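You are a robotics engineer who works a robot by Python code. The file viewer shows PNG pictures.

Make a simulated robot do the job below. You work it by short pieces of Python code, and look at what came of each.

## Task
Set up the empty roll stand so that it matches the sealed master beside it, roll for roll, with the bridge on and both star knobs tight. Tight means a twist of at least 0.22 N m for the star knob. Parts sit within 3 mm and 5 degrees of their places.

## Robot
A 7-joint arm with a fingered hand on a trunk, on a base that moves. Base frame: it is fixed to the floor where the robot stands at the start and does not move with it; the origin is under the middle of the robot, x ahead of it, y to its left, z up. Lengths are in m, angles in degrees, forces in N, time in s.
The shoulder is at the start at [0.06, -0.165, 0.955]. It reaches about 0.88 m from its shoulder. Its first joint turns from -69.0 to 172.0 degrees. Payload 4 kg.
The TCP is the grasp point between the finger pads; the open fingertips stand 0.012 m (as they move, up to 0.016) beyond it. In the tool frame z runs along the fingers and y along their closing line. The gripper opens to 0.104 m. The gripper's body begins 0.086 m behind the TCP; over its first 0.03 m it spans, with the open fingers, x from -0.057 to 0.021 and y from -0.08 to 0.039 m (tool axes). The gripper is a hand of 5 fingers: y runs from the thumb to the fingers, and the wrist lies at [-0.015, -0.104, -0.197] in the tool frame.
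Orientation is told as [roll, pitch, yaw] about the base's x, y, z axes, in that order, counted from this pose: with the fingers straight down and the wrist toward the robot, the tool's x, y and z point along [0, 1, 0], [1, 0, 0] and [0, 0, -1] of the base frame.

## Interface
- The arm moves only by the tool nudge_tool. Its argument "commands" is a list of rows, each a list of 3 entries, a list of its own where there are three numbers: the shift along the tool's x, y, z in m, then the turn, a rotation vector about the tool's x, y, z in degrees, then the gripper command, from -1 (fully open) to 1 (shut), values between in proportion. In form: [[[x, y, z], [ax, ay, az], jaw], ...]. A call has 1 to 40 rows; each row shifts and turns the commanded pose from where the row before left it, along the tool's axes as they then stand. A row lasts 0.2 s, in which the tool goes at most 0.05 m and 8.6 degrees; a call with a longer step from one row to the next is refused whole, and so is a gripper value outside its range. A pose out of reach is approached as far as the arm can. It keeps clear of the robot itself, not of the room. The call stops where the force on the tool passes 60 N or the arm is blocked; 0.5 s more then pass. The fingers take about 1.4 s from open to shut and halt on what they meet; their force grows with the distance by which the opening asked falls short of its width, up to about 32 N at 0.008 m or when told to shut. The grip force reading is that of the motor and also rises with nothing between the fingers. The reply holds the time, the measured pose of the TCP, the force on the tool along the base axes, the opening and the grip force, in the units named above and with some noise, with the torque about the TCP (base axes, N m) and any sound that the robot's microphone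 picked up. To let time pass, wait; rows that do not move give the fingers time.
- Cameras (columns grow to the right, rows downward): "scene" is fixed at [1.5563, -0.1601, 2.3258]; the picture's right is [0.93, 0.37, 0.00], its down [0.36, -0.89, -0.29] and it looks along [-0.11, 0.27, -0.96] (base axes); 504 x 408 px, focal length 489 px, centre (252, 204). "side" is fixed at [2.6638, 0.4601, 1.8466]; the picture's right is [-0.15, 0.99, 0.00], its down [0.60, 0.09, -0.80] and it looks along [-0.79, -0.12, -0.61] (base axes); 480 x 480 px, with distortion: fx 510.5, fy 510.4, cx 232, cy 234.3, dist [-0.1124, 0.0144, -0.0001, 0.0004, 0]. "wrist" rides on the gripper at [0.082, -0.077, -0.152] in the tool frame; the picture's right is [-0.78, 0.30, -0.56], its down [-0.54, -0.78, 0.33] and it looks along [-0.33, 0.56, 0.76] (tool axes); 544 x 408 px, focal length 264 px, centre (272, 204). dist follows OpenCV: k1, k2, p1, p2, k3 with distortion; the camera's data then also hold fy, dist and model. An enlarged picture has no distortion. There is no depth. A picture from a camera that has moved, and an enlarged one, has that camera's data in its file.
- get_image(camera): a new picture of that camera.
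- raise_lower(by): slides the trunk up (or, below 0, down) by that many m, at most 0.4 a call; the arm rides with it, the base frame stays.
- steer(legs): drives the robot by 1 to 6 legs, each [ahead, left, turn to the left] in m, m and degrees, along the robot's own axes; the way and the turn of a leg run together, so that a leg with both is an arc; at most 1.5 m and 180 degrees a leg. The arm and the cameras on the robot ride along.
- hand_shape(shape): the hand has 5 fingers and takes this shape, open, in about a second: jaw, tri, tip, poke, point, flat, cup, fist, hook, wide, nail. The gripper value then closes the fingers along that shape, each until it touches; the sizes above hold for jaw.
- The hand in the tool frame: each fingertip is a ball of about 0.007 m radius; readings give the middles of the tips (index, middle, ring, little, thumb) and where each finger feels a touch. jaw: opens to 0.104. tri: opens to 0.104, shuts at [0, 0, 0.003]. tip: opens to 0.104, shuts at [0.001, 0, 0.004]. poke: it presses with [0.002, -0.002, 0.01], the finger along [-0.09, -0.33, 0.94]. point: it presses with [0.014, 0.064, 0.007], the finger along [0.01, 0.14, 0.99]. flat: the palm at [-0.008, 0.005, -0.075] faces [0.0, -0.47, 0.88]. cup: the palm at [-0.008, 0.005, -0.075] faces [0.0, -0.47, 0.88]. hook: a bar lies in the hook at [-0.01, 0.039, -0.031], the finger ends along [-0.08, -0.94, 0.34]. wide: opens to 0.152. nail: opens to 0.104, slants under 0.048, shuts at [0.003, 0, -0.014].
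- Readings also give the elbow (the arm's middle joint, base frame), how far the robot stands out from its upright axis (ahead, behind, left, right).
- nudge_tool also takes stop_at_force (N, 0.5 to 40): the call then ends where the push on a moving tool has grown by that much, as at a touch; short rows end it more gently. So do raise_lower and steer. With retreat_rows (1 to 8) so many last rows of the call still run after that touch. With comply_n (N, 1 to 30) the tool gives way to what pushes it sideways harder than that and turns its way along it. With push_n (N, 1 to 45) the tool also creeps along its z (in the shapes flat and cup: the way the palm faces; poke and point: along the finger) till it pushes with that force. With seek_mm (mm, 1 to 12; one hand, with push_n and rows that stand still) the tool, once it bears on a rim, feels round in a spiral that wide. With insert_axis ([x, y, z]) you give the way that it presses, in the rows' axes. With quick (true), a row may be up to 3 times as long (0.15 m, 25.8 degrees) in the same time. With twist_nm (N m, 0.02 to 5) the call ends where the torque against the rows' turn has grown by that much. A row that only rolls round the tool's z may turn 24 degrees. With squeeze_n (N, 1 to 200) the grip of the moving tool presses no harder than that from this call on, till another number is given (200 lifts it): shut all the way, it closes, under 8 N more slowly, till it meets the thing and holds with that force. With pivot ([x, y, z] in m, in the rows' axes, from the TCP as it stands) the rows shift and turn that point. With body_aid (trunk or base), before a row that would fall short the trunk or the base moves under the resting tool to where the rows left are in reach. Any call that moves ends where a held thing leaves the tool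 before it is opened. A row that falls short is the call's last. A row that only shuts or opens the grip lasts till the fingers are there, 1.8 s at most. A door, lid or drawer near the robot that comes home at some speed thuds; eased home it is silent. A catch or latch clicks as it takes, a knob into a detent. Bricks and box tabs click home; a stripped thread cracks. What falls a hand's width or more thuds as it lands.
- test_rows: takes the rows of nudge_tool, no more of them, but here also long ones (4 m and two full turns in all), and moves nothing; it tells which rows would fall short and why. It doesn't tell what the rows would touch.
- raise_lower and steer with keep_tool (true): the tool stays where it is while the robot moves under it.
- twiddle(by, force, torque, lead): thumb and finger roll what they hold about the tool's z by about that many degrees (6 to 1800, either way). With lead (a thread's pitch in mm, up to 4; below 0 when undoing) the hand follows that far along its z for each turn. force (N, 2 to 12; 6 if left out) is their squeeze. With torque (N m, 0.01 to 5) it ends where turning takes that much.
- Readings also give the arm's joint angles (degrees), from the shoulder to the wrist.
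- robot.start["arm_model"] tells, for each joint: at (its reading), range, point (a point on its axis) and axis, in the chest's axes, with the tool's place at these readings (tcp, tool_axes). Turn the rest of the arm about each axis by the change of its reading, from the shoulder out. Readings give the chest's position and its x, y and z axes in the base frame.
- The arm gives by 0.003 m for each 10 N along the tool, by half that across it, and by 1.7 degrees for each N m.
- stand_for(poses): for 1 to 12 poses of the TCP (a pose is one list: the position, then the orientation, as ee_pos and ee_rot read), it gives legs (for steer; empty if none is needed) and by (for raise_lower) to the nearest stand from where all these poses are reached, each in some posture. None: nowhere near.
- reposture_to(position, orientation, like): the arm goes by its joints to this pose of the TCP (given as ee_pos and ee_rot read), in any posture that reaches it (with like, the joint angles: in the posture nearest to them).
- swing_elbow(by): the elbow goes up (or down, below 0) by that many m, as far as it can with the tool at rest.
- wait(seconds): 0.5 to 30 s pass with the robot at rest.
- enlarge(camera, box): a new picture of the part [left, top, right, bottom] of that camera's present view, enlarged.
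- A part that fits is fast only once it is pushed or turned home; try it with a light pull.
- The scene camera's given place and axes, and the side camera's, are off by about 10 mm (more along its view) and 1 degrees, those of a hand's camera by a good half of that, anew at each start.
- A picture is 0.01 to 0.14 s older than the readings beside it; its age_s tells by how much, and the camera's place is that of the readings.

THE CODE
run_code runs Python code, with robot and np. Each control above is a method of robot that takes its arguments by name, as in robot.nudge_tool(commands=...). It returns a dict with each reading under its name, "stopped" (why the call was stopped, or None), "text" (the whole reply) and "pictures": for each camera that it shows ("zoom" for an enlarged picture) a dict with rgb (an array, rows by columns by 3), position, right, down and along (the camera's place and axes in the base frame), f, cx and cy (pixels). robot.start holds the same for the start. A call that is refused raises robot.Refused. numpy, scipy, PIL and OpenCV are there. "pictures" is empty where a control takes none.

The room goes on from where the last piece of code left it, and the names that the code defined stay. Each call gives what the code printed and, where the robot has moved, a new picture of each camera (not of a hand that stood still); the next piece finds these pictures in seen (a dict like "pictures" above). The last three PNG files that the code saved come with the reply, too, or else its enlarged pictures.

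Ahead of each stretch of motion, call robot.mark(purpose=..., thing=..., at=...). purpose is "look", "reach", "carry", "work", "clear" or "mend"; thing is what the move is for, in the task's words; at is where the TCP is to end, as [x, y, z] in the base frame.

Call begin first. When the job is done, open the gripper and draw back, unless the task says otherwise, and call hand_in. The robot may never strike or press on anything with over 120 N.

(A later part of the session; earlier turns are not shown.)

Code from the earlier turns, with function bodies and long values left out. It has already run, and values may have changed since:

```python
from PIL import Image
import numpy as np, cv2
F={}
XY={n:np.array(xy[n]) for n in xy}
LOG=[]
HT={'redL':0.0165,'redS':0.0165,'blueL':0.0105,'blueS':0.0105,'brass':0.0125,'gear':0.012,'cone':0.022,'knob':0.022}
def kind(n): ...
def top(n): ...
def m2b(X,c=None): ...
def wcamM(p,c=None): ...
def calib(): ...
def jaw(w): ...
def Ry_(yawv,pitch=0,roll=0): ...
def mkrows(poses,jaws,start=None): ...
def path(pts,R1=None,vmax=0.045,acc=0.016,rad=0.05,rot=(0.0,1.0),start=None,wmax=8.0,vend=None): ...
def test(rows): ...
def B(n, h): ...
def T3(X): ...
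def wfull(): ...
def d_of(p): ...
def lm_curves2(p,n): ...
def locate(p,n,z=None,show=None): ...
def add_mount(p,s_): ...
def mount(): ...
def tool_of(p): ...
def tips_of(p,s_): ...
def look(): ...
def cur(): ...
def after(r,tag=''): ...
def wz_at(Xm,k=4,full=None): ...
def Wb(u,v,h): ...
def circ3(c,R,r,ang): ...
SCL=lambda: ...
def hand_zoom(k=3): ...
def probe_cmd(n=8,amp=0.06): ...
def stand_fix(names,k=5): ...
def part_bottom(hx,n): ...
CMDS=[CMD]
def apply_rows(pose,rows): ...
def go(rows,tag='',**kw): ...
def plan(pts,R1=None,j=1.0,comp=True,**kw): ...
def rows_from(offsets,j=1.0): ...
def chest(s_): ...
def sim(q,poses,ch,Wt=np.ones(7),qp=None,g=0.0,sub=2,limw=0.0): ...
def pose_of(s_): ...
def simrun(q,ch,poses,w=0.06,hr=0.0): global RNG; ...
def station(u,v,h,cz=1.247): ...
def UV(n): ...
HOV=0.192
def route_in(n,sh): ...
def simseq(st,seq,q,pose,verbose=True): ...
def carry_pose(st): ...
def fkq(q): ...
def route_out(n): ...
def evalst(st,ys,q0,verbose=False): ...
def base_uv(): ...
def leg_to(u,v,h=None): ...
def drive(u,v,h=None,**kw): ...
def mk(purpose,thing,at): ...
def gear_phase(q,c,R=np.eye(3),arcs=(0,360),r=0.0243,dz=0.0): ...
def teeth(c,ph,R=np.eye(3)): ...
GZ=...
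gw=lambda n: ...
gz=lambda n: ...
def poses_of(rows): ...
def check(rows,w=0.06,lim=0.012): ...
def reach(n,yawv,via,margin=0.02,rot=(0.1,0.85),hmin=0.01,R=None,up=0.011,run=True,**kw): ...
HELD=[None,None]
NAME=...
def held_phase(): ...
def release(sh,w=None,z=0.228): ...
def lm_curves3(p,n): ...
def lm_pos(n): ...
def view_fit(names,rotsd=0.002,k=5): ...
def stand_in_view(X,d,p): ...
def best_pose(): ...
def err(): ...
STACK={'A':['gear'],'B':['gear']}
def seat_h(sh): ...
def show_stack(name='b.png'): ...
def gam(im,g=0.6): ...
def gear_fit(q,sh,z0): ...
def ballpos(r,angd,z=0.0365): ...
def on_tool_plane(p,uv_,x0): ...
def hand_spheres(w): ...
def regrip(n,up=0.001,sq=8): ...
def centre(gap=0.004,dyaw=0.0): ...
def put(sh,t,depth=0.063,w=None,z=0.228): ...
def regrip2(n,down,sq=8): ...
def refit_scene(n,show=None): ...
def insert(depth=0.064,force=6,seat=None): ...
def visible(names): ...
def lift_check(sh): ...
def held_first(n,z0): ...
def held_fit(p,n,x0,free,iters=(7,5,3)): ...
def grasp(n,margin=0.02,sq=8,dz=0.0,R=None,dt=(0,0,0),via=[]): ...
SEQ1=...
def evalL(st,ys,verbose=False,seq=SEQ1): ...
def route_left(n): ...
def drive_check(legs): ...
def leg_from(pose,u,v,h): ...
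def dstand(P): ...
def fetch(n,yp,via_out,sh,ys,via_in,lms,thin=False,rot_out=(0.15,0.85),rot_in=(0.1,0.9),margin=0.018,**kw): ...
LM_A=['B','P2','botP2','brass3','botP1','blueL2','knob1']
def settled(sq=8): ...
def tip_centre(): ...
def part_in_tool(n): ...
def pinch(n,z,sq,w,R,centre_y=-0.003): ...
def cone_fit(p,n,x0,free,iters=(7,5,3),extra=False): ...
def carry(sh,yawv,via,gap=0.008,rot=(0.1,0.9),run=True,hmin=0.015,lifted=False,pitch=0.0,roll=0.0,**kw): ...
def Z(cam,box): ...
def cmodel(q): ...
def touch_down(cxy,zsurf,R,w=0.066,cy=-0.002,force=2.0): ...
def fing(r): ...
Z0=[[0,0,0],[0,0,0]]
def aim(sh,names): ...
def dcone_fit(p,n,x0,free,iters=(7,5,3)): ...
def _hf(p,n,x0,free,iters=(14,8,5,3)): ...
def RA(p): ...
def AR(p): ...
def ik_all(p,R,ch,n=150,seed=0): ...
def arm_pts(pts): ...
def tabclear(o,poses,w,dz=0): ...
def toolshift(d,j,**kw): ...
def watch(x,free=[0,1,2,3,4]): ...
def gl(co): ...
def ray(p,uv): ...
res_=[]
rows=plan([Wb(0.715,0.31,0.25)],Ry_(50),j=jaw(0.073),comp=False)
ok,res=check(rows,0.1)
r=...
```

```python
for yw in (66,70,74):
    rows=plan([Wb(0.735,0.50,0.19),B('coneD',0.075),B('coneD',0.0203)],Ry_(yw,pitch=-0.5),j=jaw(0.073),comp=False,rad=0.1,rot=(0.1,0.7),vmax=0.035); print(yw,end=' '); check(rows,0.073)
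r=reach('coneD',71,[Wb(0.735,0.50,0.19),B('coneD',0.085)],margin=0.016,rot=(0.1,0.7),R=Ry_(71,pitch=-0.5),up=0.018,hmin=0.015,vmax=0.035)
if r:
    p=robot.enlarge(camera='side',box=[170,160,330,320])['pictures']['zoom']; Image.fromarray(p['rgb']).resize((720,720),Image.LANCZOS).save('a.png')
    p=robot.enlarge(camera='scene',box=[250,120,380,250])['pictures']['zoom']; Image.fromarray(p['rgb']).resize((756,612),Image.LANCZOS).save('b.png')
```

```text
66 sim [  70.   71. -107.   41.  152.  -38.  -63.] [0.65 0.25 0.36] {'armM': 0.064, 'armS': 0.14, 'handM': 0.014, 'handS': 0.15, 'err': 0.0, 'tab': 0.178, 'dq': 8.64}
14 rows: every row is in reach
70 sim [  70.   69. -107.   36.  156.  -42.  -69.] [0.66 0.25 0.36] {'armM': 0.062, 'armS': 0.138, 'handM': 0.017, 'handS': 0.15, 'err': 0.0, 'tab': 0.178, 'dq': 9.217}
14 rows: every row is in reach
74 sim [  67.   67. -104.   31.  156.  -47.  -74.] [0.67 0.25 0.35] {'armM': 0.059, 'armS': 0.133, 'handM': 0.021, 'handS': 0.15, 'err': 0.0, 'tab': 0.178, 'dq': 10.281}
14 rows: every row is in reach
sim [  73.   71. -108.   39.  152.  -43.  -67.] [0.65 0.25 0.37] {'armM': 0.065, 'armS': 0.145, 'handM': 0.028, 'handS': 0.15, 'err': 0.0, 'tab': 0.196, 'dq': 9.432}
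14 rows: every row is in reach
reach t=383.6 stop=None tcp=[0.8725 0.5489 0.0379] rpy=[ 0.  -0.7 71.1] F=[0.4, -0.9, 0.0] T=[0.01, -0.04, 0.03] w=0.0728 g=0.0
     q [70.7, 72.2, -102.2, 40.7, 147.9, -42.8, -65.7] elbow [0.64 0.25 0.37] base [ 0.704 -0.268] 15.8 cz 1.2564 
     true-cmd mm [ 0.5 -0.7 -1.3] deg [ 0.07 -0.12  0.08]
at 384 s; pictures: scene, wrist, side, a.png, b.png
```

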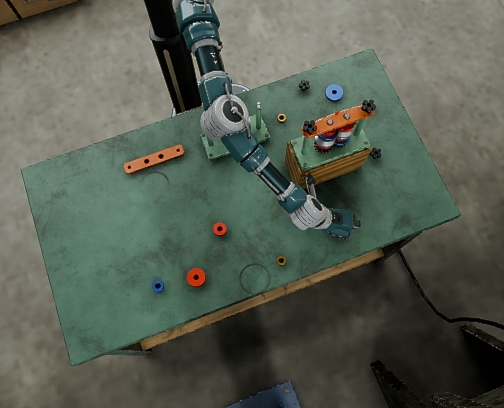

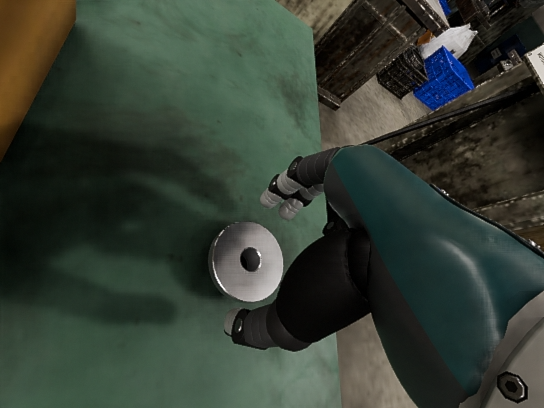

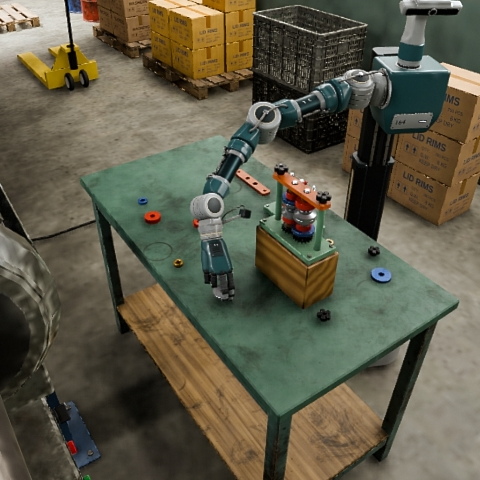

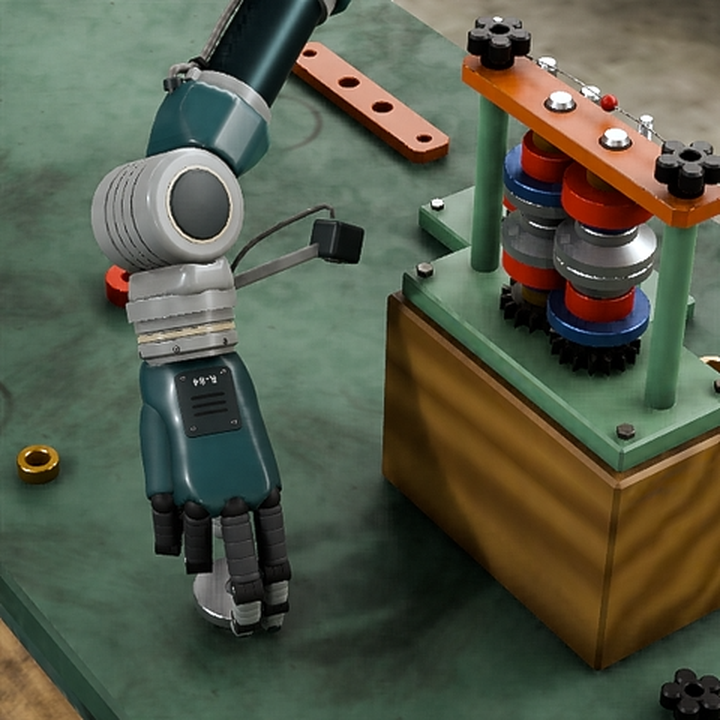

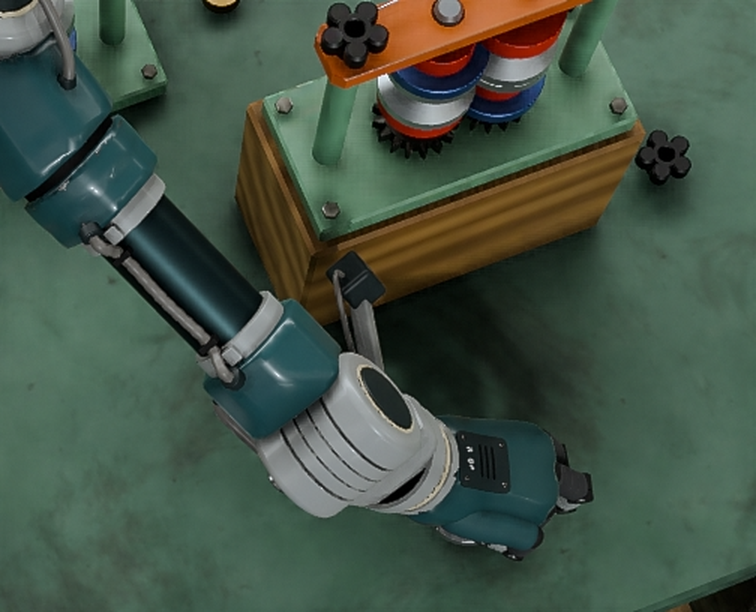

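```python
r=grasp('coneD',margin=0.016,sq=10,R=Ry_(71,pitch=-0.5)); fing(r)
if settled(10): print(lift_check('A')); fing(LOG[-1])
print(SEQ1)
```

```text
locate coneD diff mm [ 1.3 -1. ]
grasp t=386.6 stop=None tcp=[0.8727 0.5478 0.0201] rpy=[ 0.2 -0.2 71.1] F=[-1.1, 0.1, -0.2] T=[-0.01, 0.07, 0.0] w=0.0492 g=10.5
     q [64.0, 70.4, -94.7, 38.0, 146.2, -43.1, -66.5] elbow [0.65 0.25 0.35] base [ 0.704 -0.268] 15.8 cz 1.2581 {'mean force': [-0.67, 0.2, -0.04], 'touch': [[0.0076, 0.0261, 0.0032], [-0.0075, 0.0273, 0.0046], None, None, [-0.0016, -0.0289, 0.0028]]}
     true-cmd mm [ 0.5  0.2 -0.9] deg [0.11 0.24 0.24]
     tips [[0.0087, 0.0308, 0.0035], [-0.0092, 0.0319, 0.0036], [-0.0248, -0.0064, -0.0641], [-0.0359, -0.007, -0.0693], [-0.0002, -0.0334, 0.0032]]
     tcp over table 0.0192 settled True
fit med res 1.2 n 105 / 105
held coneD top centre mm [-1.4  0.2 -2.5] tilt [0. 0.] size 0.0
fit med res 0.35 n 105 / 105
held coneD top centre mm [-2.  -0.1 -2.5] tilt [0. 0.] size 0.0207
     tip centre [-0.2  0.1]
      tips [[8.7, 30.8, 3.5], [-9.2, 31.9, 3.6], [-0.2, -33.4, 3.2]] touch [[7.6, 26.1, 3.2], [-7.5, 27.3, 4.6], [-1.6, -28.9, 2.8]]
lift t=387.8 stop=None tcp=[0.8717 0.5455 0.0366] rpy=[ 0.1 -0.2 71.1] F=[-0.6, 0.6, -3.0] T=[0.01, 0.01, -0.03] w=0.049 g=9.7
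     q [66.7, 73.4, -94.0, 42.7, 140.9, -43.3, -62.1] elbow [0.63 0.25 0.36] base [ 0.704 -0.268] 15.8 cz 1.2519 {'touch': [[0.0082, 0.0263, 0.0043], [-0.0081, 0.027, 0.0045], None, None, [-0.0008, -0.0294, 0.0032]]}
     true-cmd mm [-1.1  1.1  0.6] deg [0.05 0.22 0.24]
fit med res 0.2 n 102 / 105
held coneD top centre mm [-1.8 -0.2 -2.5] tilt [-0.  -1.4] size 0.0149
[[0.0087, 0.0308, 0.0035], [-0.0092, 0.0319, 0.0036], [-0.0249, -0.0052, -0.0645], [-0.0351, -0.0063, -0.0696], [-0.0002, -0.0334, 0.0032]]
True
      tips [[8.7, 30.8, 3.5], [-9.2, 31.9, 3.6], [-0.2, -33.4, 3.2]] touch [[8.2, 26.3, 4.3], [-8.1, 27.0, 4.5], [-0.8, -29.4, 3.2]]
[('redL1', -10, 'A'), ('coneB', -10, 'A'), ('coneA', -35, 'B'), ('coneC', 20, 'B'), ('blueL2', 70, 'A'), ('blueS1', 0, 'B'), ('redS1', 20, 'A'), ('redL2', 10, 'B'), ('brass1', 25, 'A'), ('brass3', 45, 'B'), ('bridge', 0, 'A')]
at 388 s; pictures: scene, wrist, side, a.png, b.png
```

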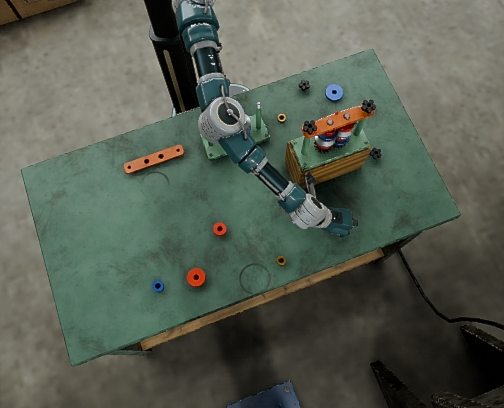

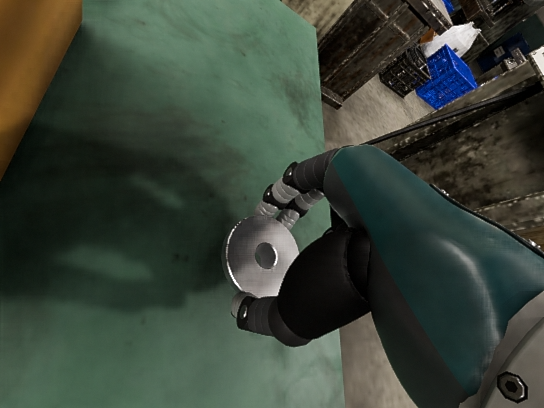

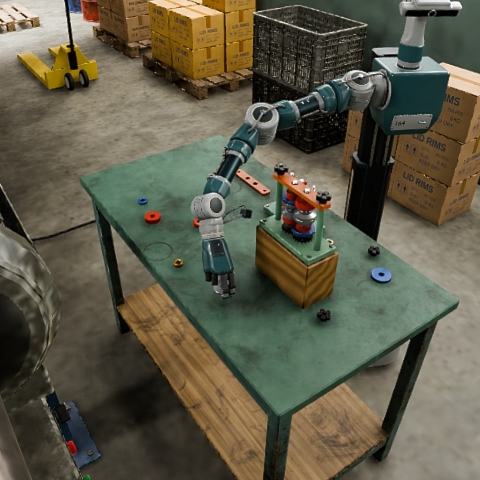

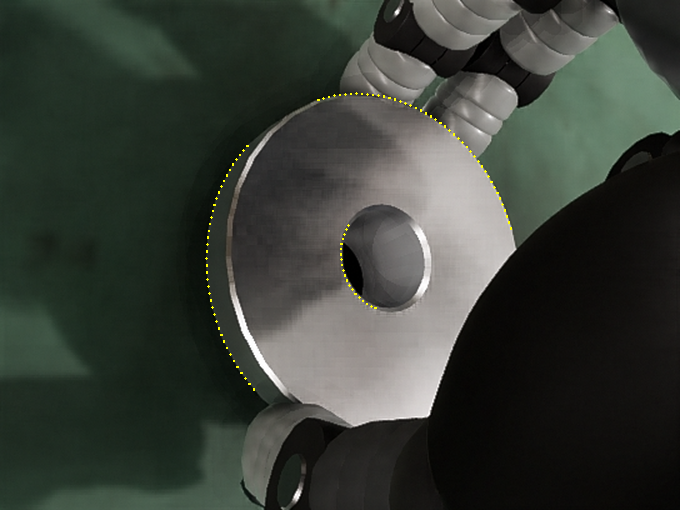

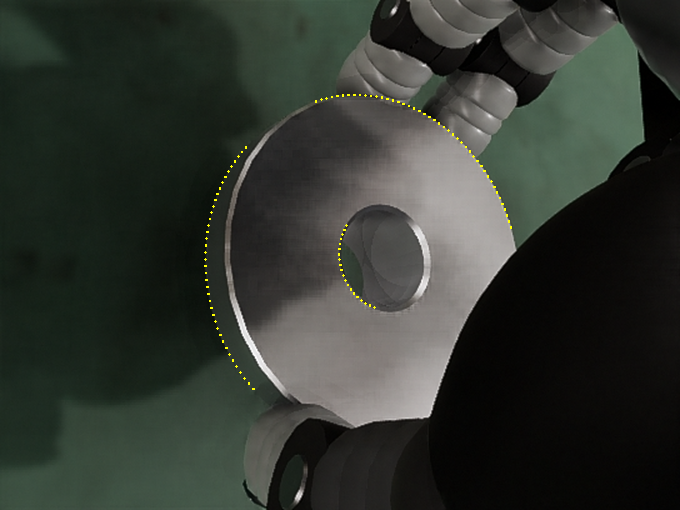

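```python
SEQ2=[('blueL2',70,'A'),('blueS1',0,'B'),('redS1',20,'A'),('redL2',10,'B'),('brass1',25,'A'),('brass3',45,'B')]
def eval2(st,ys=35,verbose=False):
    ch=station(*st); pose=(Wb(0.70,0.31,0.24),Ry_(42)); q,_,_=simrun(np.array([86,52,-88,110,60,-70,45.]),ch,[pose]*5); W_={}
    def run(nm,pts,R,**k):
        nonlocal q,pose
        ps=path(pts,R,start=pose,rad=0.1,**k); q,res,el=simrun(q,ch,ps,0.055); pose=ps[-1]
        if verbose and nm!='down': print('  ',nm,len(ps),q.round(0),el,res)
        for kk,v in res.items(): W_[kk]=(max if kk in('err','dq') else min)(W_.get(kk,v),v)
    run('in',[B('A',0.228),B('A',0.2)],Ry_(ys)); run('down',[B('A',0.125)],Ry_(ys)); psh='A'
    for n,yp,sh in SEQ2:
        run(n+' out',[B(psh,0.225)]+route_left(n)+[B(n,0.012)],Ry_(yp),rot=(0.15,0.85))
        run(n+' in',route_left(n)[::-1]+[B(sh,0.22),B(sh,HOV)],Ry_(ys),rot=(0.1,0.9)); run('down',[B(sh,0.14)],Ry_(ys)); psh=sh
    return W_
for st in [(0.46,-0.268,0),(0.48,-0.268,-6),(0.49,-0.268,-12),(0.50,-0.268,-6),(0.44,-0.268,10),(0.47,-0.28,5),(0.47,-0.30,16)]:
    print(st,eval2(st))
```

```text
(0.46, -0.268, 0) {'armM': -0.042, 'armS': 0.043, 'handM': 0.08, 'handS': 0.001, 'err': 0.257, 'tab': 0.149, 'dq': 45.099}
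(0.48, -0.268, -6) {'armM': 0.146, 'armS': 0.03, 'handM': 0.08, 'handS': 0.001, 'err': 0.007, 'tab': 0.17, 'dq': 23.527}
(0.49, -0.268, -12) {'armM': 0.152, 'armS': 0.025, 'handM': 0.08, 'handS': 0.001, 'err': 0.015, 'tab': 0.17, 'dq': 22.737}
(0.5, -0.268, -6) {'armM': 0.143, 'armS': 0.03, 'handM': 0.08, 'handS': 0.001, 'err': 0.017, 'tab': 0.17, 'dq': 15.352}
(0.44, -0.268, 10) {'armM': 0.143, 'armS': 0.03, 'handM': 0.08, 'handS': 0.001, 'err': 0.017, 'tab': 0.164, 'dq': 13.449}
(0.47, -0.28, 5) {'armM': 0.144, 'armS': 0.03, 'handM': 0.08, 'handS': 0.001, 'err': 0.017, 'tab': 0.17, 'dq': 17.53}
(0.47, -0.3, 16) {'armM': 0.146, 'armS': 0.03, 'handM': 0.08, 'handS': 0.001, 'err': 0.03, 'tab': 0.16, 'dq': 16.306}
at 388 s; pictures: none, as the robot has not moved
```

```python
for st in [(0.485,-0.268,-6),(0.45,-0.268,6)]:
    print(st); print(eval2(st,verbose=True))
```

```text
(0.485, -0.268, -6)
   in 7 [ 90.  60. -89. 138.  54. -87.  86.] [0.31 0.22 0.4 ] {'armM': 0.201, 'armS': 0.188, 'handM': 0.08, 'handS': 0.028, 'err': 0.007, 'tab': 0.344, 'dq': 8.871}
   blueL2 out 17 [ 74.  -3. -99.  49.  59. -42.  39.] [0.65 0.11 0.31] {'armM': 0.145, 'armS': 0.043, 'handM': 0.107, 'handS': 0.011, 'err': 0.005, 'tab': 0.17, 'dq': 9.775}
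   blueL2 in 15 [  99.   60. -101.  138.   54.  -82.   89.] [0.31 0.22 0.43] {'armM': 0.147, 'armS': 0.049, 'handM': 0.107, 'handS': 0.023, 'err': 0.007, 'tab': 0.181, 'dq': 10.216}
   blueS1 out 18 [  92.   80. -130.   68.   71.  -25.   53.] [0.2  0.17 0.39] {'armM': 0.282, 'armS': 0.143, 'handM': 0.14, 'handS': 0.013, 'err': 0.007, 'tab': 0.17, 'dq': 8.713}
   blueS1 in 18 [ 107.   50. -110.  133.   55.  -78.   96.] [0.37 0.22 0.47] {'armM': 0.261, 'armS': 0.185, 'handM': 0.118, 'handS': 0.025, 'err': 0.0, 'tab': 0.181, 'dq': 8.549}
   redS1 out 15 [  89.   69. -123.   92.   44.  -37.   76.] [0.25 0.2  0.39] {'armM': 0.257, 'armS': 0.146, 'handM': 0.105, 'handS': 0.019, 'err': 0.0, 'tab': 0.17, 'dq': 7.153}
   redS1 in 13 [ 112.   57. -116.  138.   55.  -76.   94.] [0.32 0.21 0.47] {'armM': 0.268, 'armS': 0.173, 'handM': 0.151, 'handS': 0.023, 'err': 0.007, 'tab': 0.181, 'dq': 7.08}
   redL2 out 17 [  94.   66. -136.   64.   78.  -22.   50.] [0.27 0.2  0.4 ] {'armM': 0.282, 'armS': 0.143, 'handM': 0.14, 'handS': 0.013, 'err': 0.007, 'tab': 0.17, 'dq': 9.605}
   redL2 in 17 [ 117.   46. -122.  133.   57.  -72.  100.] [0.38 0.21 0.51] {'armM': 0.261, 'armS': 0.186, 'handM': 0.118, 'handS': 0.025, 'err': 0.0, 'tab': 0.181, 'dq': 8.7}
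   brass1 out 17 [  74.   26. -105.   11.  108.  -34.    2.] [0.5  0.2  0.31] {'armM': 0.168, 'armS': 0.11, 'handM': 0.085, 'handS': 0.019, 'err': 0.006, 'tab': 0.171, 'dq': 18.492}
   brass1 in 16 [  94.   -3. -140.    4.  134.  -91.   10.] [0.65 0.12 0.41] {'armM': 0.034, 'armS': 0.109, 'handM': 0.088, 'handS': 0.023, 'err': 0.256, 'tab': 0.181, 'dq': 15.327}
   brass3 out 14 [ 65.  -6. -74.  33.  42. -66.  41.] [0.65 0.08 0.26] {'armM': -0.035, 'armS': 0.003, 'handM': 0.085, 'handS': 0.003, 'err': 0.258, 'tab': 0.145, 'dq': 71.196}
   brass3 in 12 [  62.   47.  -60.  133.   43. -102.   76.] [0.37 0.21 0.3 ] {'armM': 0.172, 'armS': -0.006, 'handM': 0.085, 'handS': 0.003, 'err': 0.0, 'tab': 0.167, 'dq': 67.499}
{'armM': -0.044, 'armS': -0.006, 'handM': 0.08, 'handS': 0.001, 'err': 0.258, 'tab': 0.145, 'dq': 71.196}
(0.45, -0.268, 6)
   in 7 [ 95.  70. -94. 138.  55. -88.  89.] [0.32 0.24 0.41] {'armM': 0.201, 'armS': 0.187, 'handM': 0.08, 'handS': 0.028, 'err': 0.014, 'tab': 0.347, 'dq': 8.997}
   blueL2 out 17 [  80.    6. -111.   51.   68.  -37.   47.] [0.66 0.12 0.34] {'armM': 0.143, 'armS': 0.057, 'handM': 0.107, 'handS': 0.011, 'err': 0.012, 'tab': 0.17, 'dq': 9.725}
   blueL2 in 15 [ 121.   66. -126.  138.   56.  -78.   96.] [0.33 0.23 0.47] {'armM': 0.145, 'armS': 0.064, 'handM': 0.107, 'handS': 0.023, 'err': 0.014, 'tab': 0.181, 'dq': 10.159}
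   blueS1 out 18 [ 106.   96. -140.   72.   64.  -29.   55.] [0.18 0.17 0.38] {'armM': 0.273, 'armS': 0.141, 'handM': 0.14, 'handS': 0.013, 'err': 0.014, 'tab': 0.17, 'dq': 18.28}
   blueS1 in 18 [ 106.   61. -110.  134.   54.  -83.   96.] [0.37 0.24 0.45] {'armM': 0.261, 'armS': 0.182, 'handM': 0.118, 'handS': 0.025, 'err': 0.0, 'tab': 0.181, 'dq': 8.828}
   redS1 out 15 [  92.   82. -126.   95.   42.  -38.   80.] [0.25 0.21 0.39] {'armM': 0.257, 'armS': 0.144, 'handM': 0.105, 'handS': 0.019, 'err': 0.0, 'tab': 0.17, 'dq': 7.483}
   redS1 in 13 [ 118.   67. -122.  138.   56.  -79.   95.] [0.33 0.23 0.46] {'armM': 0.268, 'armS': 0.173, 'handM': 0.151, 'handS': 0.023, 'err': 0.014, 'tab': 0.181, 'dq': 7.04}
   redL2 out 17 [ 100.   81. -140.   69.   71.  -24.   56.] [0.26 0.21 0.4 ] {'armM': 0.273, 'armS': 0.141, 'handM': 0.14, 'handS': 0.013, 'err': 0.014, 'tab': 0.17, 'dq': 10.903}
   redL2 in 17 [ 114.   59. -119.  134.   56.  -79.   99.] [0.38 0.24 0.47] {'armM': 0.261, 'armS': 0.185, 'handM': 0.118, 'handS': 0.025, 'err': 0.0, 'tab': 0.181, 'dq': 8.975}
   brass1 out 17 [  74.   41. -108.   20.  107.  -32.   10.] [0.48 0.22 0.32] {'armM': 0.168, 'armS': 0.137, 'handM': 0.085, 'handS': 0.019, 'err': 0.0, 'tab': 0.17, 'dq': 13.834}
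   brass1 in 16 [ 126.   65. -131.  138.   56.  -75.   97.] [0.33 0.23 0.49] {'armM': 0.168, 'armS': 0.15, 'handM': 0.088, 'handS': 0.023, 'err': 0.014, 'tab': 0.181, 'dq': 13.835}
   brass3 out 14 [  97.   27. -134.  101.   41.  -53.  112.] [0.57 0.2  0.43] {'armM': 0.169, 'armS': 0.03, 'handM': 0.085, 'handS': 0.003, 'err': 0.013, 'tab': 0.17, 'dq': 7.313}
   brass3 in 12 [ 129.   52. -137.  134.   58.  -69.  106.] [0.39 0.22 0.53] {'armM': 0.172, 'armS': 0.034, 'handM': 0.085, 'handS': 0.003, 'err': 0.0, 'tab': 0.18, 'dq': 7.028}
{'armM': 0.143, 'armS': 0.03, 'handM': 0.08, 'handS': 0.001, 'err': 0.014, 'tab': 0.17, 'dq': 18.28}
at 388 s; pictures: none, as the robot has not moved
```

```python
mk('carry',NAME['coneD'],m2b(F['A'])-[0,0,0.05])
rows=plan([B('coneD',0.085),Wb(0.735,0.50,0.19),Wb(0.70,0.32,0.245)],Ry_(45,pitch=-0.5),comp=False,rad=0.1,rot=(0.3,0.95),vmax=0.035,acc=0.012)
ok,res=check(rows,0.057)
if ok and res['handM']>0.02:
    r=go(rows,'carry'); fing(r)
    if not r['stopped']:
        lg=leg_to(0.447,-0.272,3); print(lg)
        r=robot.steer(legs=[lg],keep_tool=True); after(r,'drive'); CMDS[0]=probe_cmd(); fing(r)
        if not r['stopped']:
            HELD[1],im=held_fit(hand_zoom(3.2),'coneD',HELD[1],[0,1,5])
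            r=carry('A',35,[Wb(0.675,0.20,0.235)],lifted=True,pitch=-0.5,vmax=0.03,acc=0.012)
            if r: fing(r); aim('A',LM_A)
```

```text
sim [ 74. 136. -77. 124.  94. -47.  10.] [0.37 0.04 0.48] {'armM': 0.071, 'armS': 0.136, 'handM': 0.032, 'handS': 0.146, 'err': 0.0, 'tab': 0.201, 'dq': 9.529}
15 rows: every row is in reach
carry t=391.9 stop=None tcp=[0.6975 0.32   0.2475] rpy=[ 0.4 -0.5 45. ] F=[0.2, 0.0, -3.0] T=[0.02, 0.01, 0.0] w=0.0487 g=10.0
     q [65.5, 137.0, -75.9, 124.0, 97.4, -40.4, 9.4] elbow [0.38 0.03 0.51] base [ 0.704 -0.268] 15.8 cz 1.2568 {'touch': [[0.0068, 0.0263, 0.004], [-0.0083, 0.0271, 0.0036], None, None, [-0.0007, -0.0296, 0.0034]]}
     true-cmd mm [-1.6 -1.3 -0.1] deg [ 0.39 -0.07  0.11]
      tips [[8.7, 30.8, 3.5], [-9.2, 31.9, 3.6], [-0.2, -33.4, 3.2]] touch [[6.8, 26.3, 4.0], [-8.3, 27.1, 3.6], [-0.7, -29.6, 3.4]]
[-0.21551121148469318, -0.13479353754110332, -12.8]
drive t=397.7 stop=None tcp=[0.6991 0.3174 0.2473] rpy=[ 0.3 -0.3 45. ] F=[-0.6, 0.3, -2.5] T=[0.01, -0.01, 0.01] w=0.0488 g=9.9
     q [61.8, 65.0, -48.4, 108.8, 58.2, -80.6, 42.2] elbow [0.3  0.22 0.35] base [ 0.445 -0.277] 3.0 cz 1.2573 {'touch': [[0.007, 0.0253, 0.0036], [-0.0088, 0.0265, 0.0037], None, None, [0.0001, -0.0287, 0.003]]}
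cmd-true mm [-1.6 -1.3  1.3] deg [-0.12 -0.15  0.02] rms 0.89 8
      tips [[8.9, 29.9, 3.9], [-9.2, 31.9, 3.6], [1.1, -33.5, 3.1]] touch [[7.0, 25.3, 3.6], [-8.8, 26.5, 3.7], [0.1, -28.7, 3.0]]
fit med res 0.21 n 103 / 105
held coneD top centre mm [-1.7 -0.6 -2.5] tilt [0. 0.] size 0.005
sim [  57.   61.  -56.  138.   45. -100.   79.] [0.32 0.22 0.32] {'armM': 0.206, 'armS': 0.169, 'handM': 0.081, 'handS': 0.025, 'err': 0.004, 'tab': 0.264, 'dq': 6.857}
9 rows: every row is in reach
carry t=400.4 stop=None tcp=[0.669  0.1496 0.1988] rpy=[ 0.2 -0.4 34.9] F=[0.4, -0.2, -2.8] T=[-0.01, 0.01, 0.01] w=0.0484 g=10.1
     q [57.1, 60.6, -54.5, 139.1, 45.8, -101.4, 79.3] elbow [0.33 0.22 0.32] base [ 0.445 -0.277] 3.0 cz 1.2502 {'touch': [[0.0072, 0.0266, 0.0042], [-0.0079, 0.027, 0.0045], None, None, [-0.001, -0.0288, 0.0042]]}
     true-cmd mm [-0.5 -1.3 -0.2] deg [ 0.27  0.01 -0.04]
      tips [[8.9, 29.9, 3.9], [-9.2, 31.9, 3.6], [0.1, -33.4, 3.4]] touch [[7.2, 26.6, 4.2], [-7.9, 27.0, 4.5], [-1.0, -28.8, 4.2]]
fit med res 0.31 n 104 / 105
held coneD top centre mm [-2.2 -0.7 -2.5] tilt [1.2 0.4] size 0.0134
['B', 'P2', 'botP2', 'brass3', 'botP1']
fit med res 0.5 n 250 / 304
3dof [1.1 0.2 0.3] 6dof [0.7 0.5 0.2] [-0.17 -0.05  0.19]
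shaft top - part bottom mm [ 0.3  1.7 -7.9] axis tilt deg [-0.7  0.8]
at 400 s; pictures: scene, wrist, side, a.png
```

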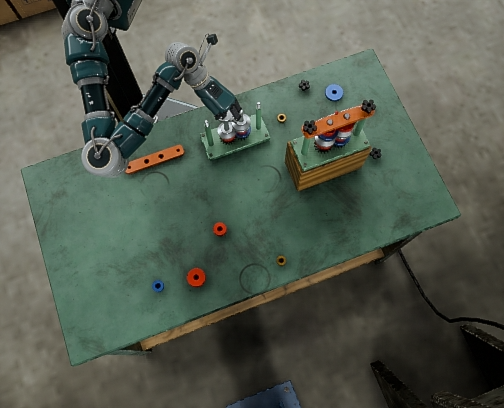

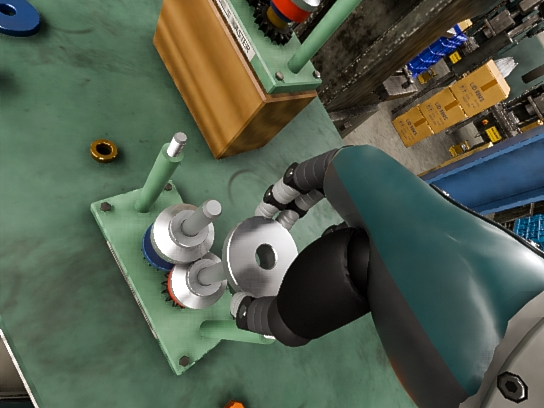

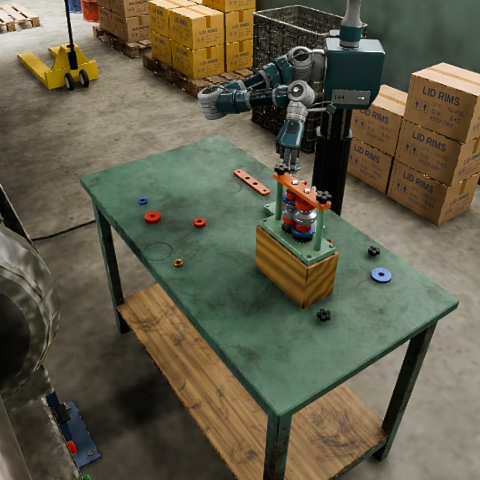

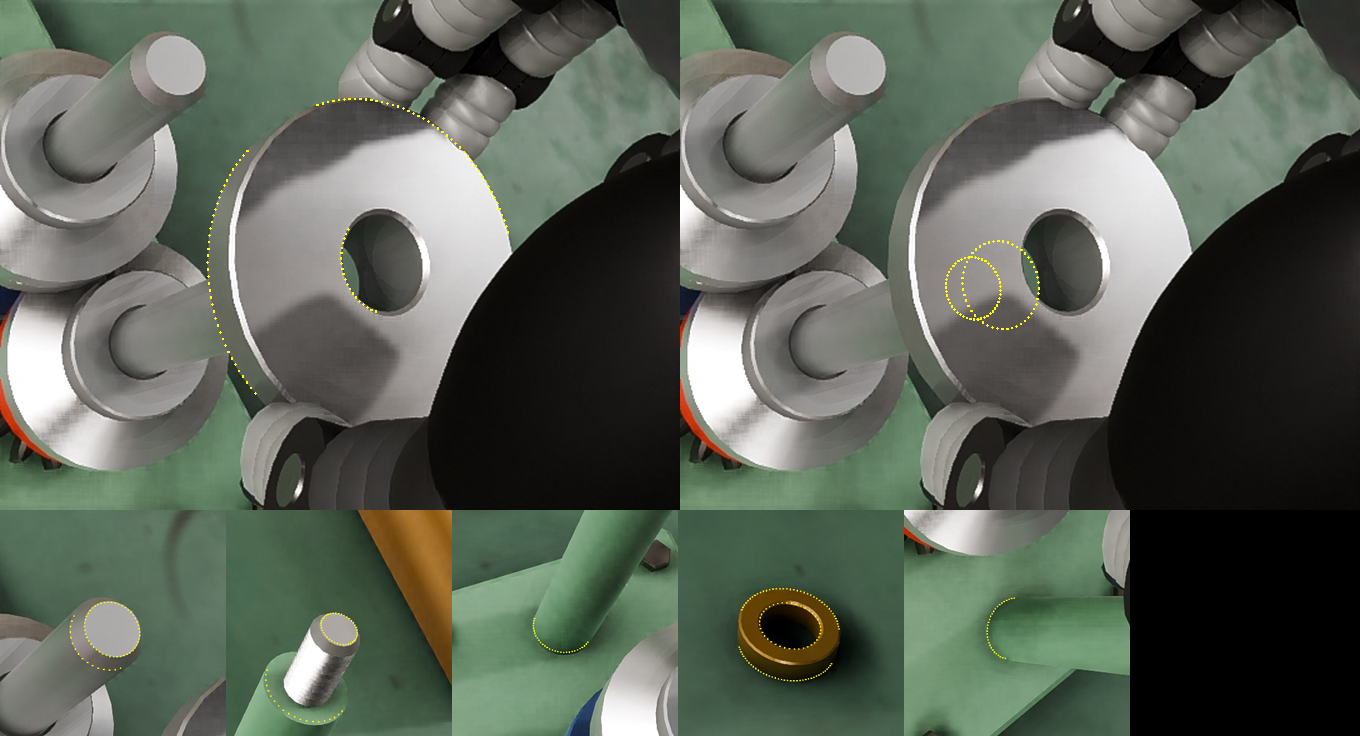

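```python
print(put('A','coneDn',depth=0.043))
XY['blueL2']=0.5*(XY['blueL2']+refit_scene('blueL2'))
for yw in (60,75):
    rows=plan(route_left('blueL2')+[B('blueL2',0.011)],Ry_(yw),j=jaw(0.077),comp=False,rad=0.1,rot=(0.15,0.85)); check(rows,0.077)
```

```text
insert t=404.0 stop=None tcp=[0.6701 0.1473 0.1284] rpy=[ 0.2 -0.3 35. ] F=[1.6, -0.2, -2.5] T=[0.01, -0.02, -0.01] w=0.0483 g=10.1
     q [47.8, 60.9, -60.1, 137.2, 33.3, -93.7, 81.3] elbow [0.31 0.21 0.29] base [ 0.445 -0.277] 3.0 cz 1.2502 {'touch': [[0.008, 0.026, 0.004], [-0.0077, 0.0271, 0.004], None, None, [-0.0008, -0.0288, 0.003]]}
     true-cmd mm [-1.  -0.7 -0.1] deg [0.28 0.01 0.01]
release t=406.7 stop=None tcp=[0.6715 0.1489 0.231 ] rpy=[ 0.1 -0.3 35.1] F=[-0.3, -0.4, 0.3] T=[-0.02, 0.03, 0.01] w=0.0691 g=0.0
     q [61.0, 59.2, -51.4, 138.9, 51.0, -105.5, 78.3] elbow [0.34 0.22 0.32] base [ 0.445 -0.277] 3.0 cz 1.2505 
     true-cmd mm [ 0.1 -0.7 -0. ] deg [0.24 0.04 0.04]
True
fit med res 0.33 n 211 / 240
moved mm [-0.2645  0.3503]
sim [ 65.  -1. -75.  43.  37. -53.  43.] [0.64 0.08 0.27] {'armM': 0.162, 'armS': 0.039, 'handM': 0.107, 'handS': 0.046, 'err': 0.0, 'tab': 0.169, 'dq': 10.328}
15 rows: every row is in reach
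sim [ 65.   1. -72.  42.  48. -47.  21.] [0.64 0.08 0.26] {'armM': 0.145, 'armS': 0.027, 'handM': 0.108, 'handS': 0.046, 'err': 0.0, 'tab': 0.169, 'dq': 10.726}
15 rows: every row is in reach
at 407 s; pictures: scene, wrist, side, c.png, b.png
```

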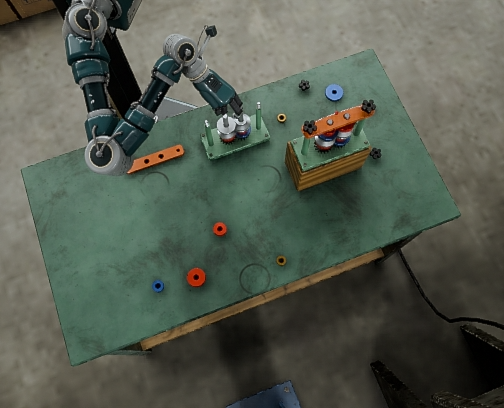

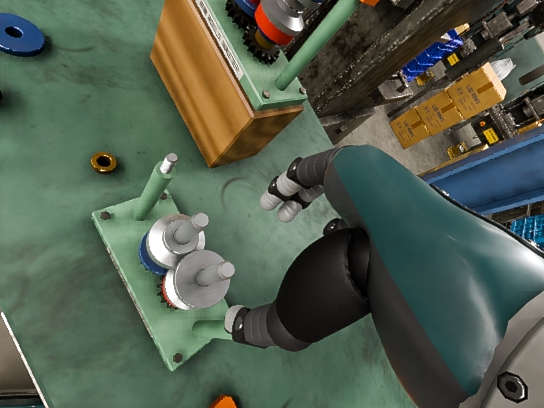

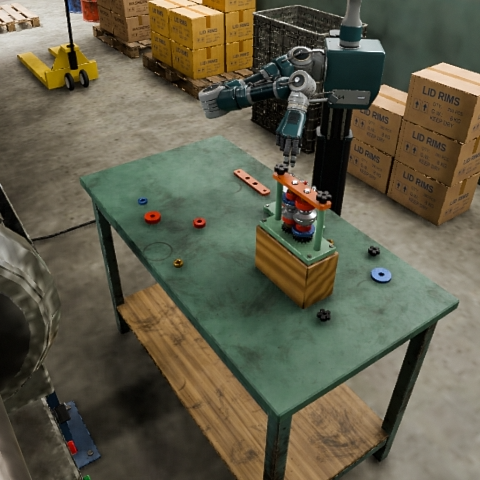

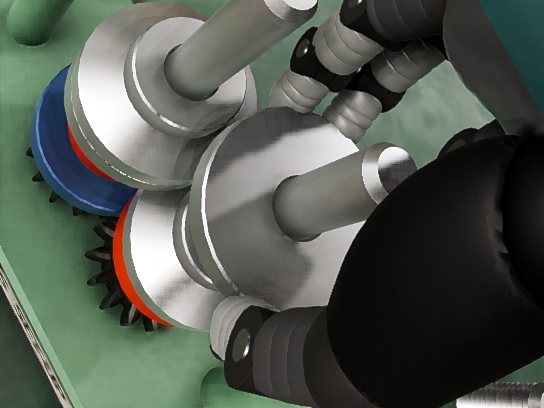

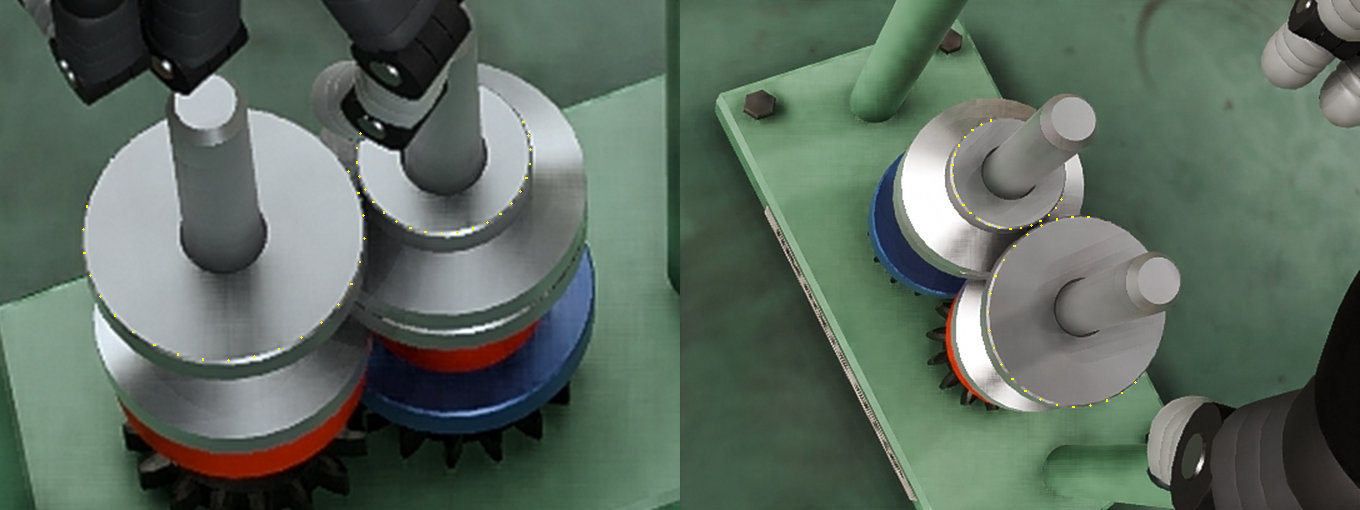

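```python
mk('reach',NAME['blueL2'],B('blueL2',0.011))
r=robot.swing_elbow(by=0.10); after(r,'elbow'); CMDS[0]=probe_cmd()
r=reach('blueL2',62,route_left('blueL2'),margin=0.014,rot=(0.15,0.85),R=Ry_(62,pitch=-1.2),up=0.016)
if r: hx=part_in_tool('blueL2')
```

```text
elbow t=408.4 stop=None tcp=[0.6709 0.1481 0.2304] rpy=[ 0.1 -0.4 34.9] F=[1.3, 0.7, 0.8] T=[0.01, -0.03, -0.01] w=0.0691 g=0.0
     q [89.3, 65.1, -87.3, 139.1, 53.8, -91.1, 88.9] elbow [0.32 0.23 0.42] base [ 0.445 -0.277] 3.0 cz 1.2676 
cmd-true mm [0.3 0.6 0.9] deg [-0.14 -0.01  0.12] rms 0.83 6
sim [ 72.   1. -94.  45.  50. -46.  50.] [0.65 0.09 0.31] {'armM': 0.156, 'armS': 0.059, 'handM': 0.108, 'handS': 0.046, 'err': 0.0, 'tab': 0.183, 'dq': 10.366}
15 rows: every row is in reach
reach t=411.9 stop=None tcp=[1.0666 0.1174 0.0262] rpy=[ 0.1 -1.3 62.1] F=[-0.2, 0.6, 0.4] T=[0.01, 0.01, -0.01] w=0.0725 g=0.2
     q [72.4, 1.7, -92.7, 46.5, 49.6, -46.7, 50.3] elbow [0.65 0.09 0.31] base [ 0.445 -0.277] 3.0 cz 1.2595 
     true-cmd mm [ 2.9  0.1 -1.2] deg [ 0.12 -0.06  0.09]
held blueL2 top centre mm [-0.3 -1.3 15.8] tilt [0. 0.] size 0.0
at 412 s; pictures: scene, wrist, side, b.png
```

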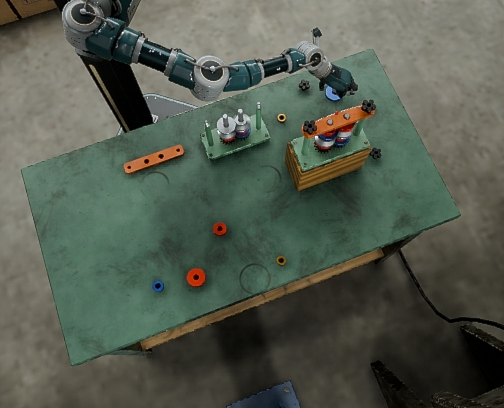

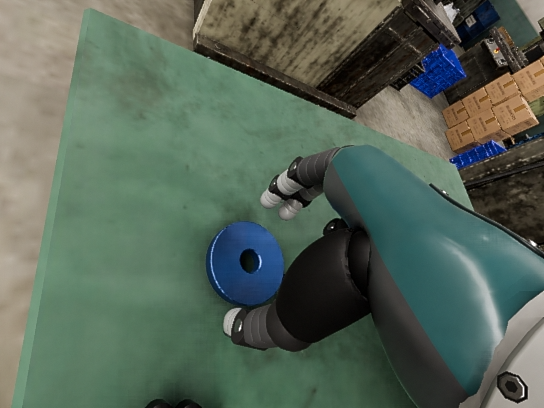

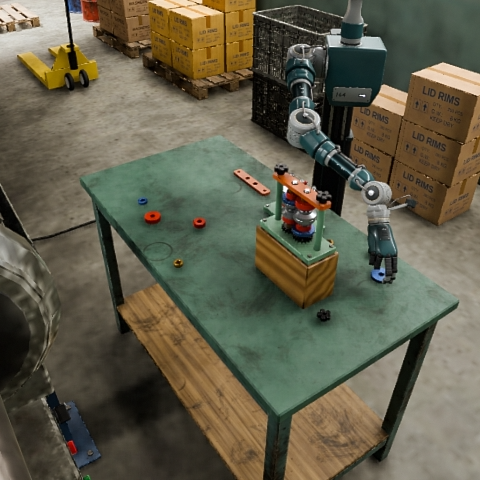

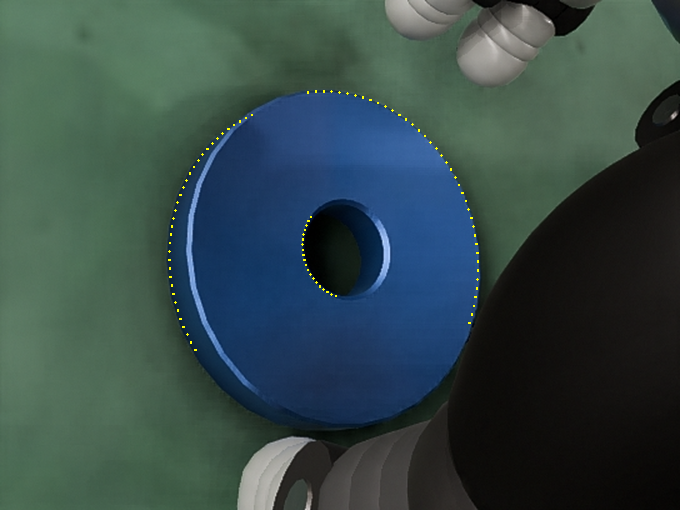

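```python
def flat_grasp(n,hx,R,w,sq=9,cy=-0.0015):
    tb,Rt=best_pose(); c=tb+Rt@hx[:3]; zs=B(n,0)[2]
    r=touch_down(c[:2],zs,R,w=w,cy=cy)
    r=go([Z0+[jaw(w)]]+[Z0+[1.0]]*4,'close',squeeze_n=sq,push_n=2.5)
    if not settled(sq): r=go([Z0+[1.0]]*3,'close',squeeze_n=sq)
    fing(r); tb=best_pose()[0]; print('     tcp over table',round(tb[2]-zs,4),'settled',settled(sq))
    return held_first(n,tb[2]-(zs+HT[kind(n)]*SCL()))
hx=flat_grasp('blueL2',hx,Ry_(62,pitch=-0.9),0.069)
if settled(9): print(lift_check('A')); fing(LOG[-1])
```

```text
down t=414.2 stop=stopped in row 9: the force on the tool changed by as much as was asked; the commanded pose now lies on the row's line, as far along as the tool got tcp=[1.0662 0.1178 0.0114] rpy=[ 0.1 -0.8 62.1] F=[-1.4, 0.5, 0.7] T=[0.0, -0.02, 0.01] w=0.0687 g=0.0
     q [71.0, 0.4, -92.5, 43.5, 49.8, -45.4, 48.8] elbow [0.65 0.09 0.3 ] base [ 0.445 -0.277] 3.0 cz 1.2595 {'stopped in row 9': "the force on the tool changed by as much as was asked; the commanded pose now lies on the row's line, as far along as the tool got"}
cmd-true mm [-1.7  0.  -0.1] deg [-0.14 -0.26 -0.39] rms 0.85 6
     true-cmd mm [ 1.4 -0.1  0.5] deg [0.14 0.29 0.4 ]
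     tcp over surface 0.0117 [[0.0081, 0.0414, 0.004], [-0.0088, 0.0412, 0.004], [-0.025, -0.0062, -0.0559], [-0.0363, -0.0093, -0.0619], [-0.0004, -0.0419, 0.0033]]
close t=416.1 stop=None tcp=[1.0662 0.1162 0.0099] rpy=[ 0.1 -0.5 62.1] F=[-1.7, 0.4, 0.9] T=[-0.03, 0.11, -0.05] w=0.0511 g=8.6
     q [71.0, 0.3, -92.3, 43.1, 50.1, -45.5, 48.3] elbow [0.65 0.09 0.3 ] base [ 0.445 -0.277] 3.0 cz 1.2595 {'mean force': [-0.58, 0.15, 1.95], 'touch': [[0.0071, 0.0256, 0.0049], [-0.0077, 0.0261, 0.003], None, None, [0.0002, -0.0332, 0.0049]]}
cmd-true mm [-0.3 -2.2  0.9] deg [-0.32 -0.19 -0.15] rms 0.88 7
     true-cmd mm [0.4 1.5 0.1] deg [0.31 0.2  0.11]
      tips [[9.1, 30.5, 3.2], [-9.1, 30.8, 3.7], [0.5, -35.7, 3.6]] touch [[7.1, 25.6, 4.9], [-7.7, 26.1, 3.0], [0.2, -33.2, 4.9]]
     tcp over table 0.0108 settled True
held blueL2 top centre mm [-0.1 -1.4  0.6] tilt [0. 0.] size 0.0
held blueL2 top centre mm [-0.3 -1.6  0.6] tilt [0. 0.] size 0.0084
     tip centre [ 0.2 -1.4]
lift t=417.5 stop=None tcp=[1.0658 0.1167 0.0262] rpy=[ 0.1 -0.8 62. ] F=[-0.4, -0.3, -2.1] T=[0.0, -0.06, -0.03] w=0.0512 g=8.4
     q [72.1, 1.5, -91.8, 46.1, 49.6, -47.3, 49.3] elbow [0.65 0.09 0.31] base [ 0.445 -0.277] 3.0 cz 1.2595 {'touch': [[0.0067, 0.0275, 0.0035], [-0.0076, 0.0267, 0.0035], None, None, [-0.0011, -0.0309, 0.0037]]}
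     true-cmd mm [ 0.5  1.4 -0.2] deg [ 0.33 -0.04 -0.01]
held blueL2 top centre mm [-0.4 -1.4  0.6] tilt [1.8 0.3] size 0.0137
[[0.0091, 0.0305, 0.0032], [-0.0081, 0.0315, 0.0039], [-0.0247, -0.0051, -0.0656], [-0.0375, -0.0058, -0.0708], [0.0005, -0.0357, 0.0036]]
True
      tips [[9.1, 30.5, 3.2], [-8.1, 31.5, 3.9], [0.5, -35.7, 3.6]] touch [[6.7, 27.5, 3.5], [-7.6, 26.7, 3.5], [-1.1, -30.9, 3.7]]
at 417 s; pictures: scene, wrist, side, a.png, b.png
```

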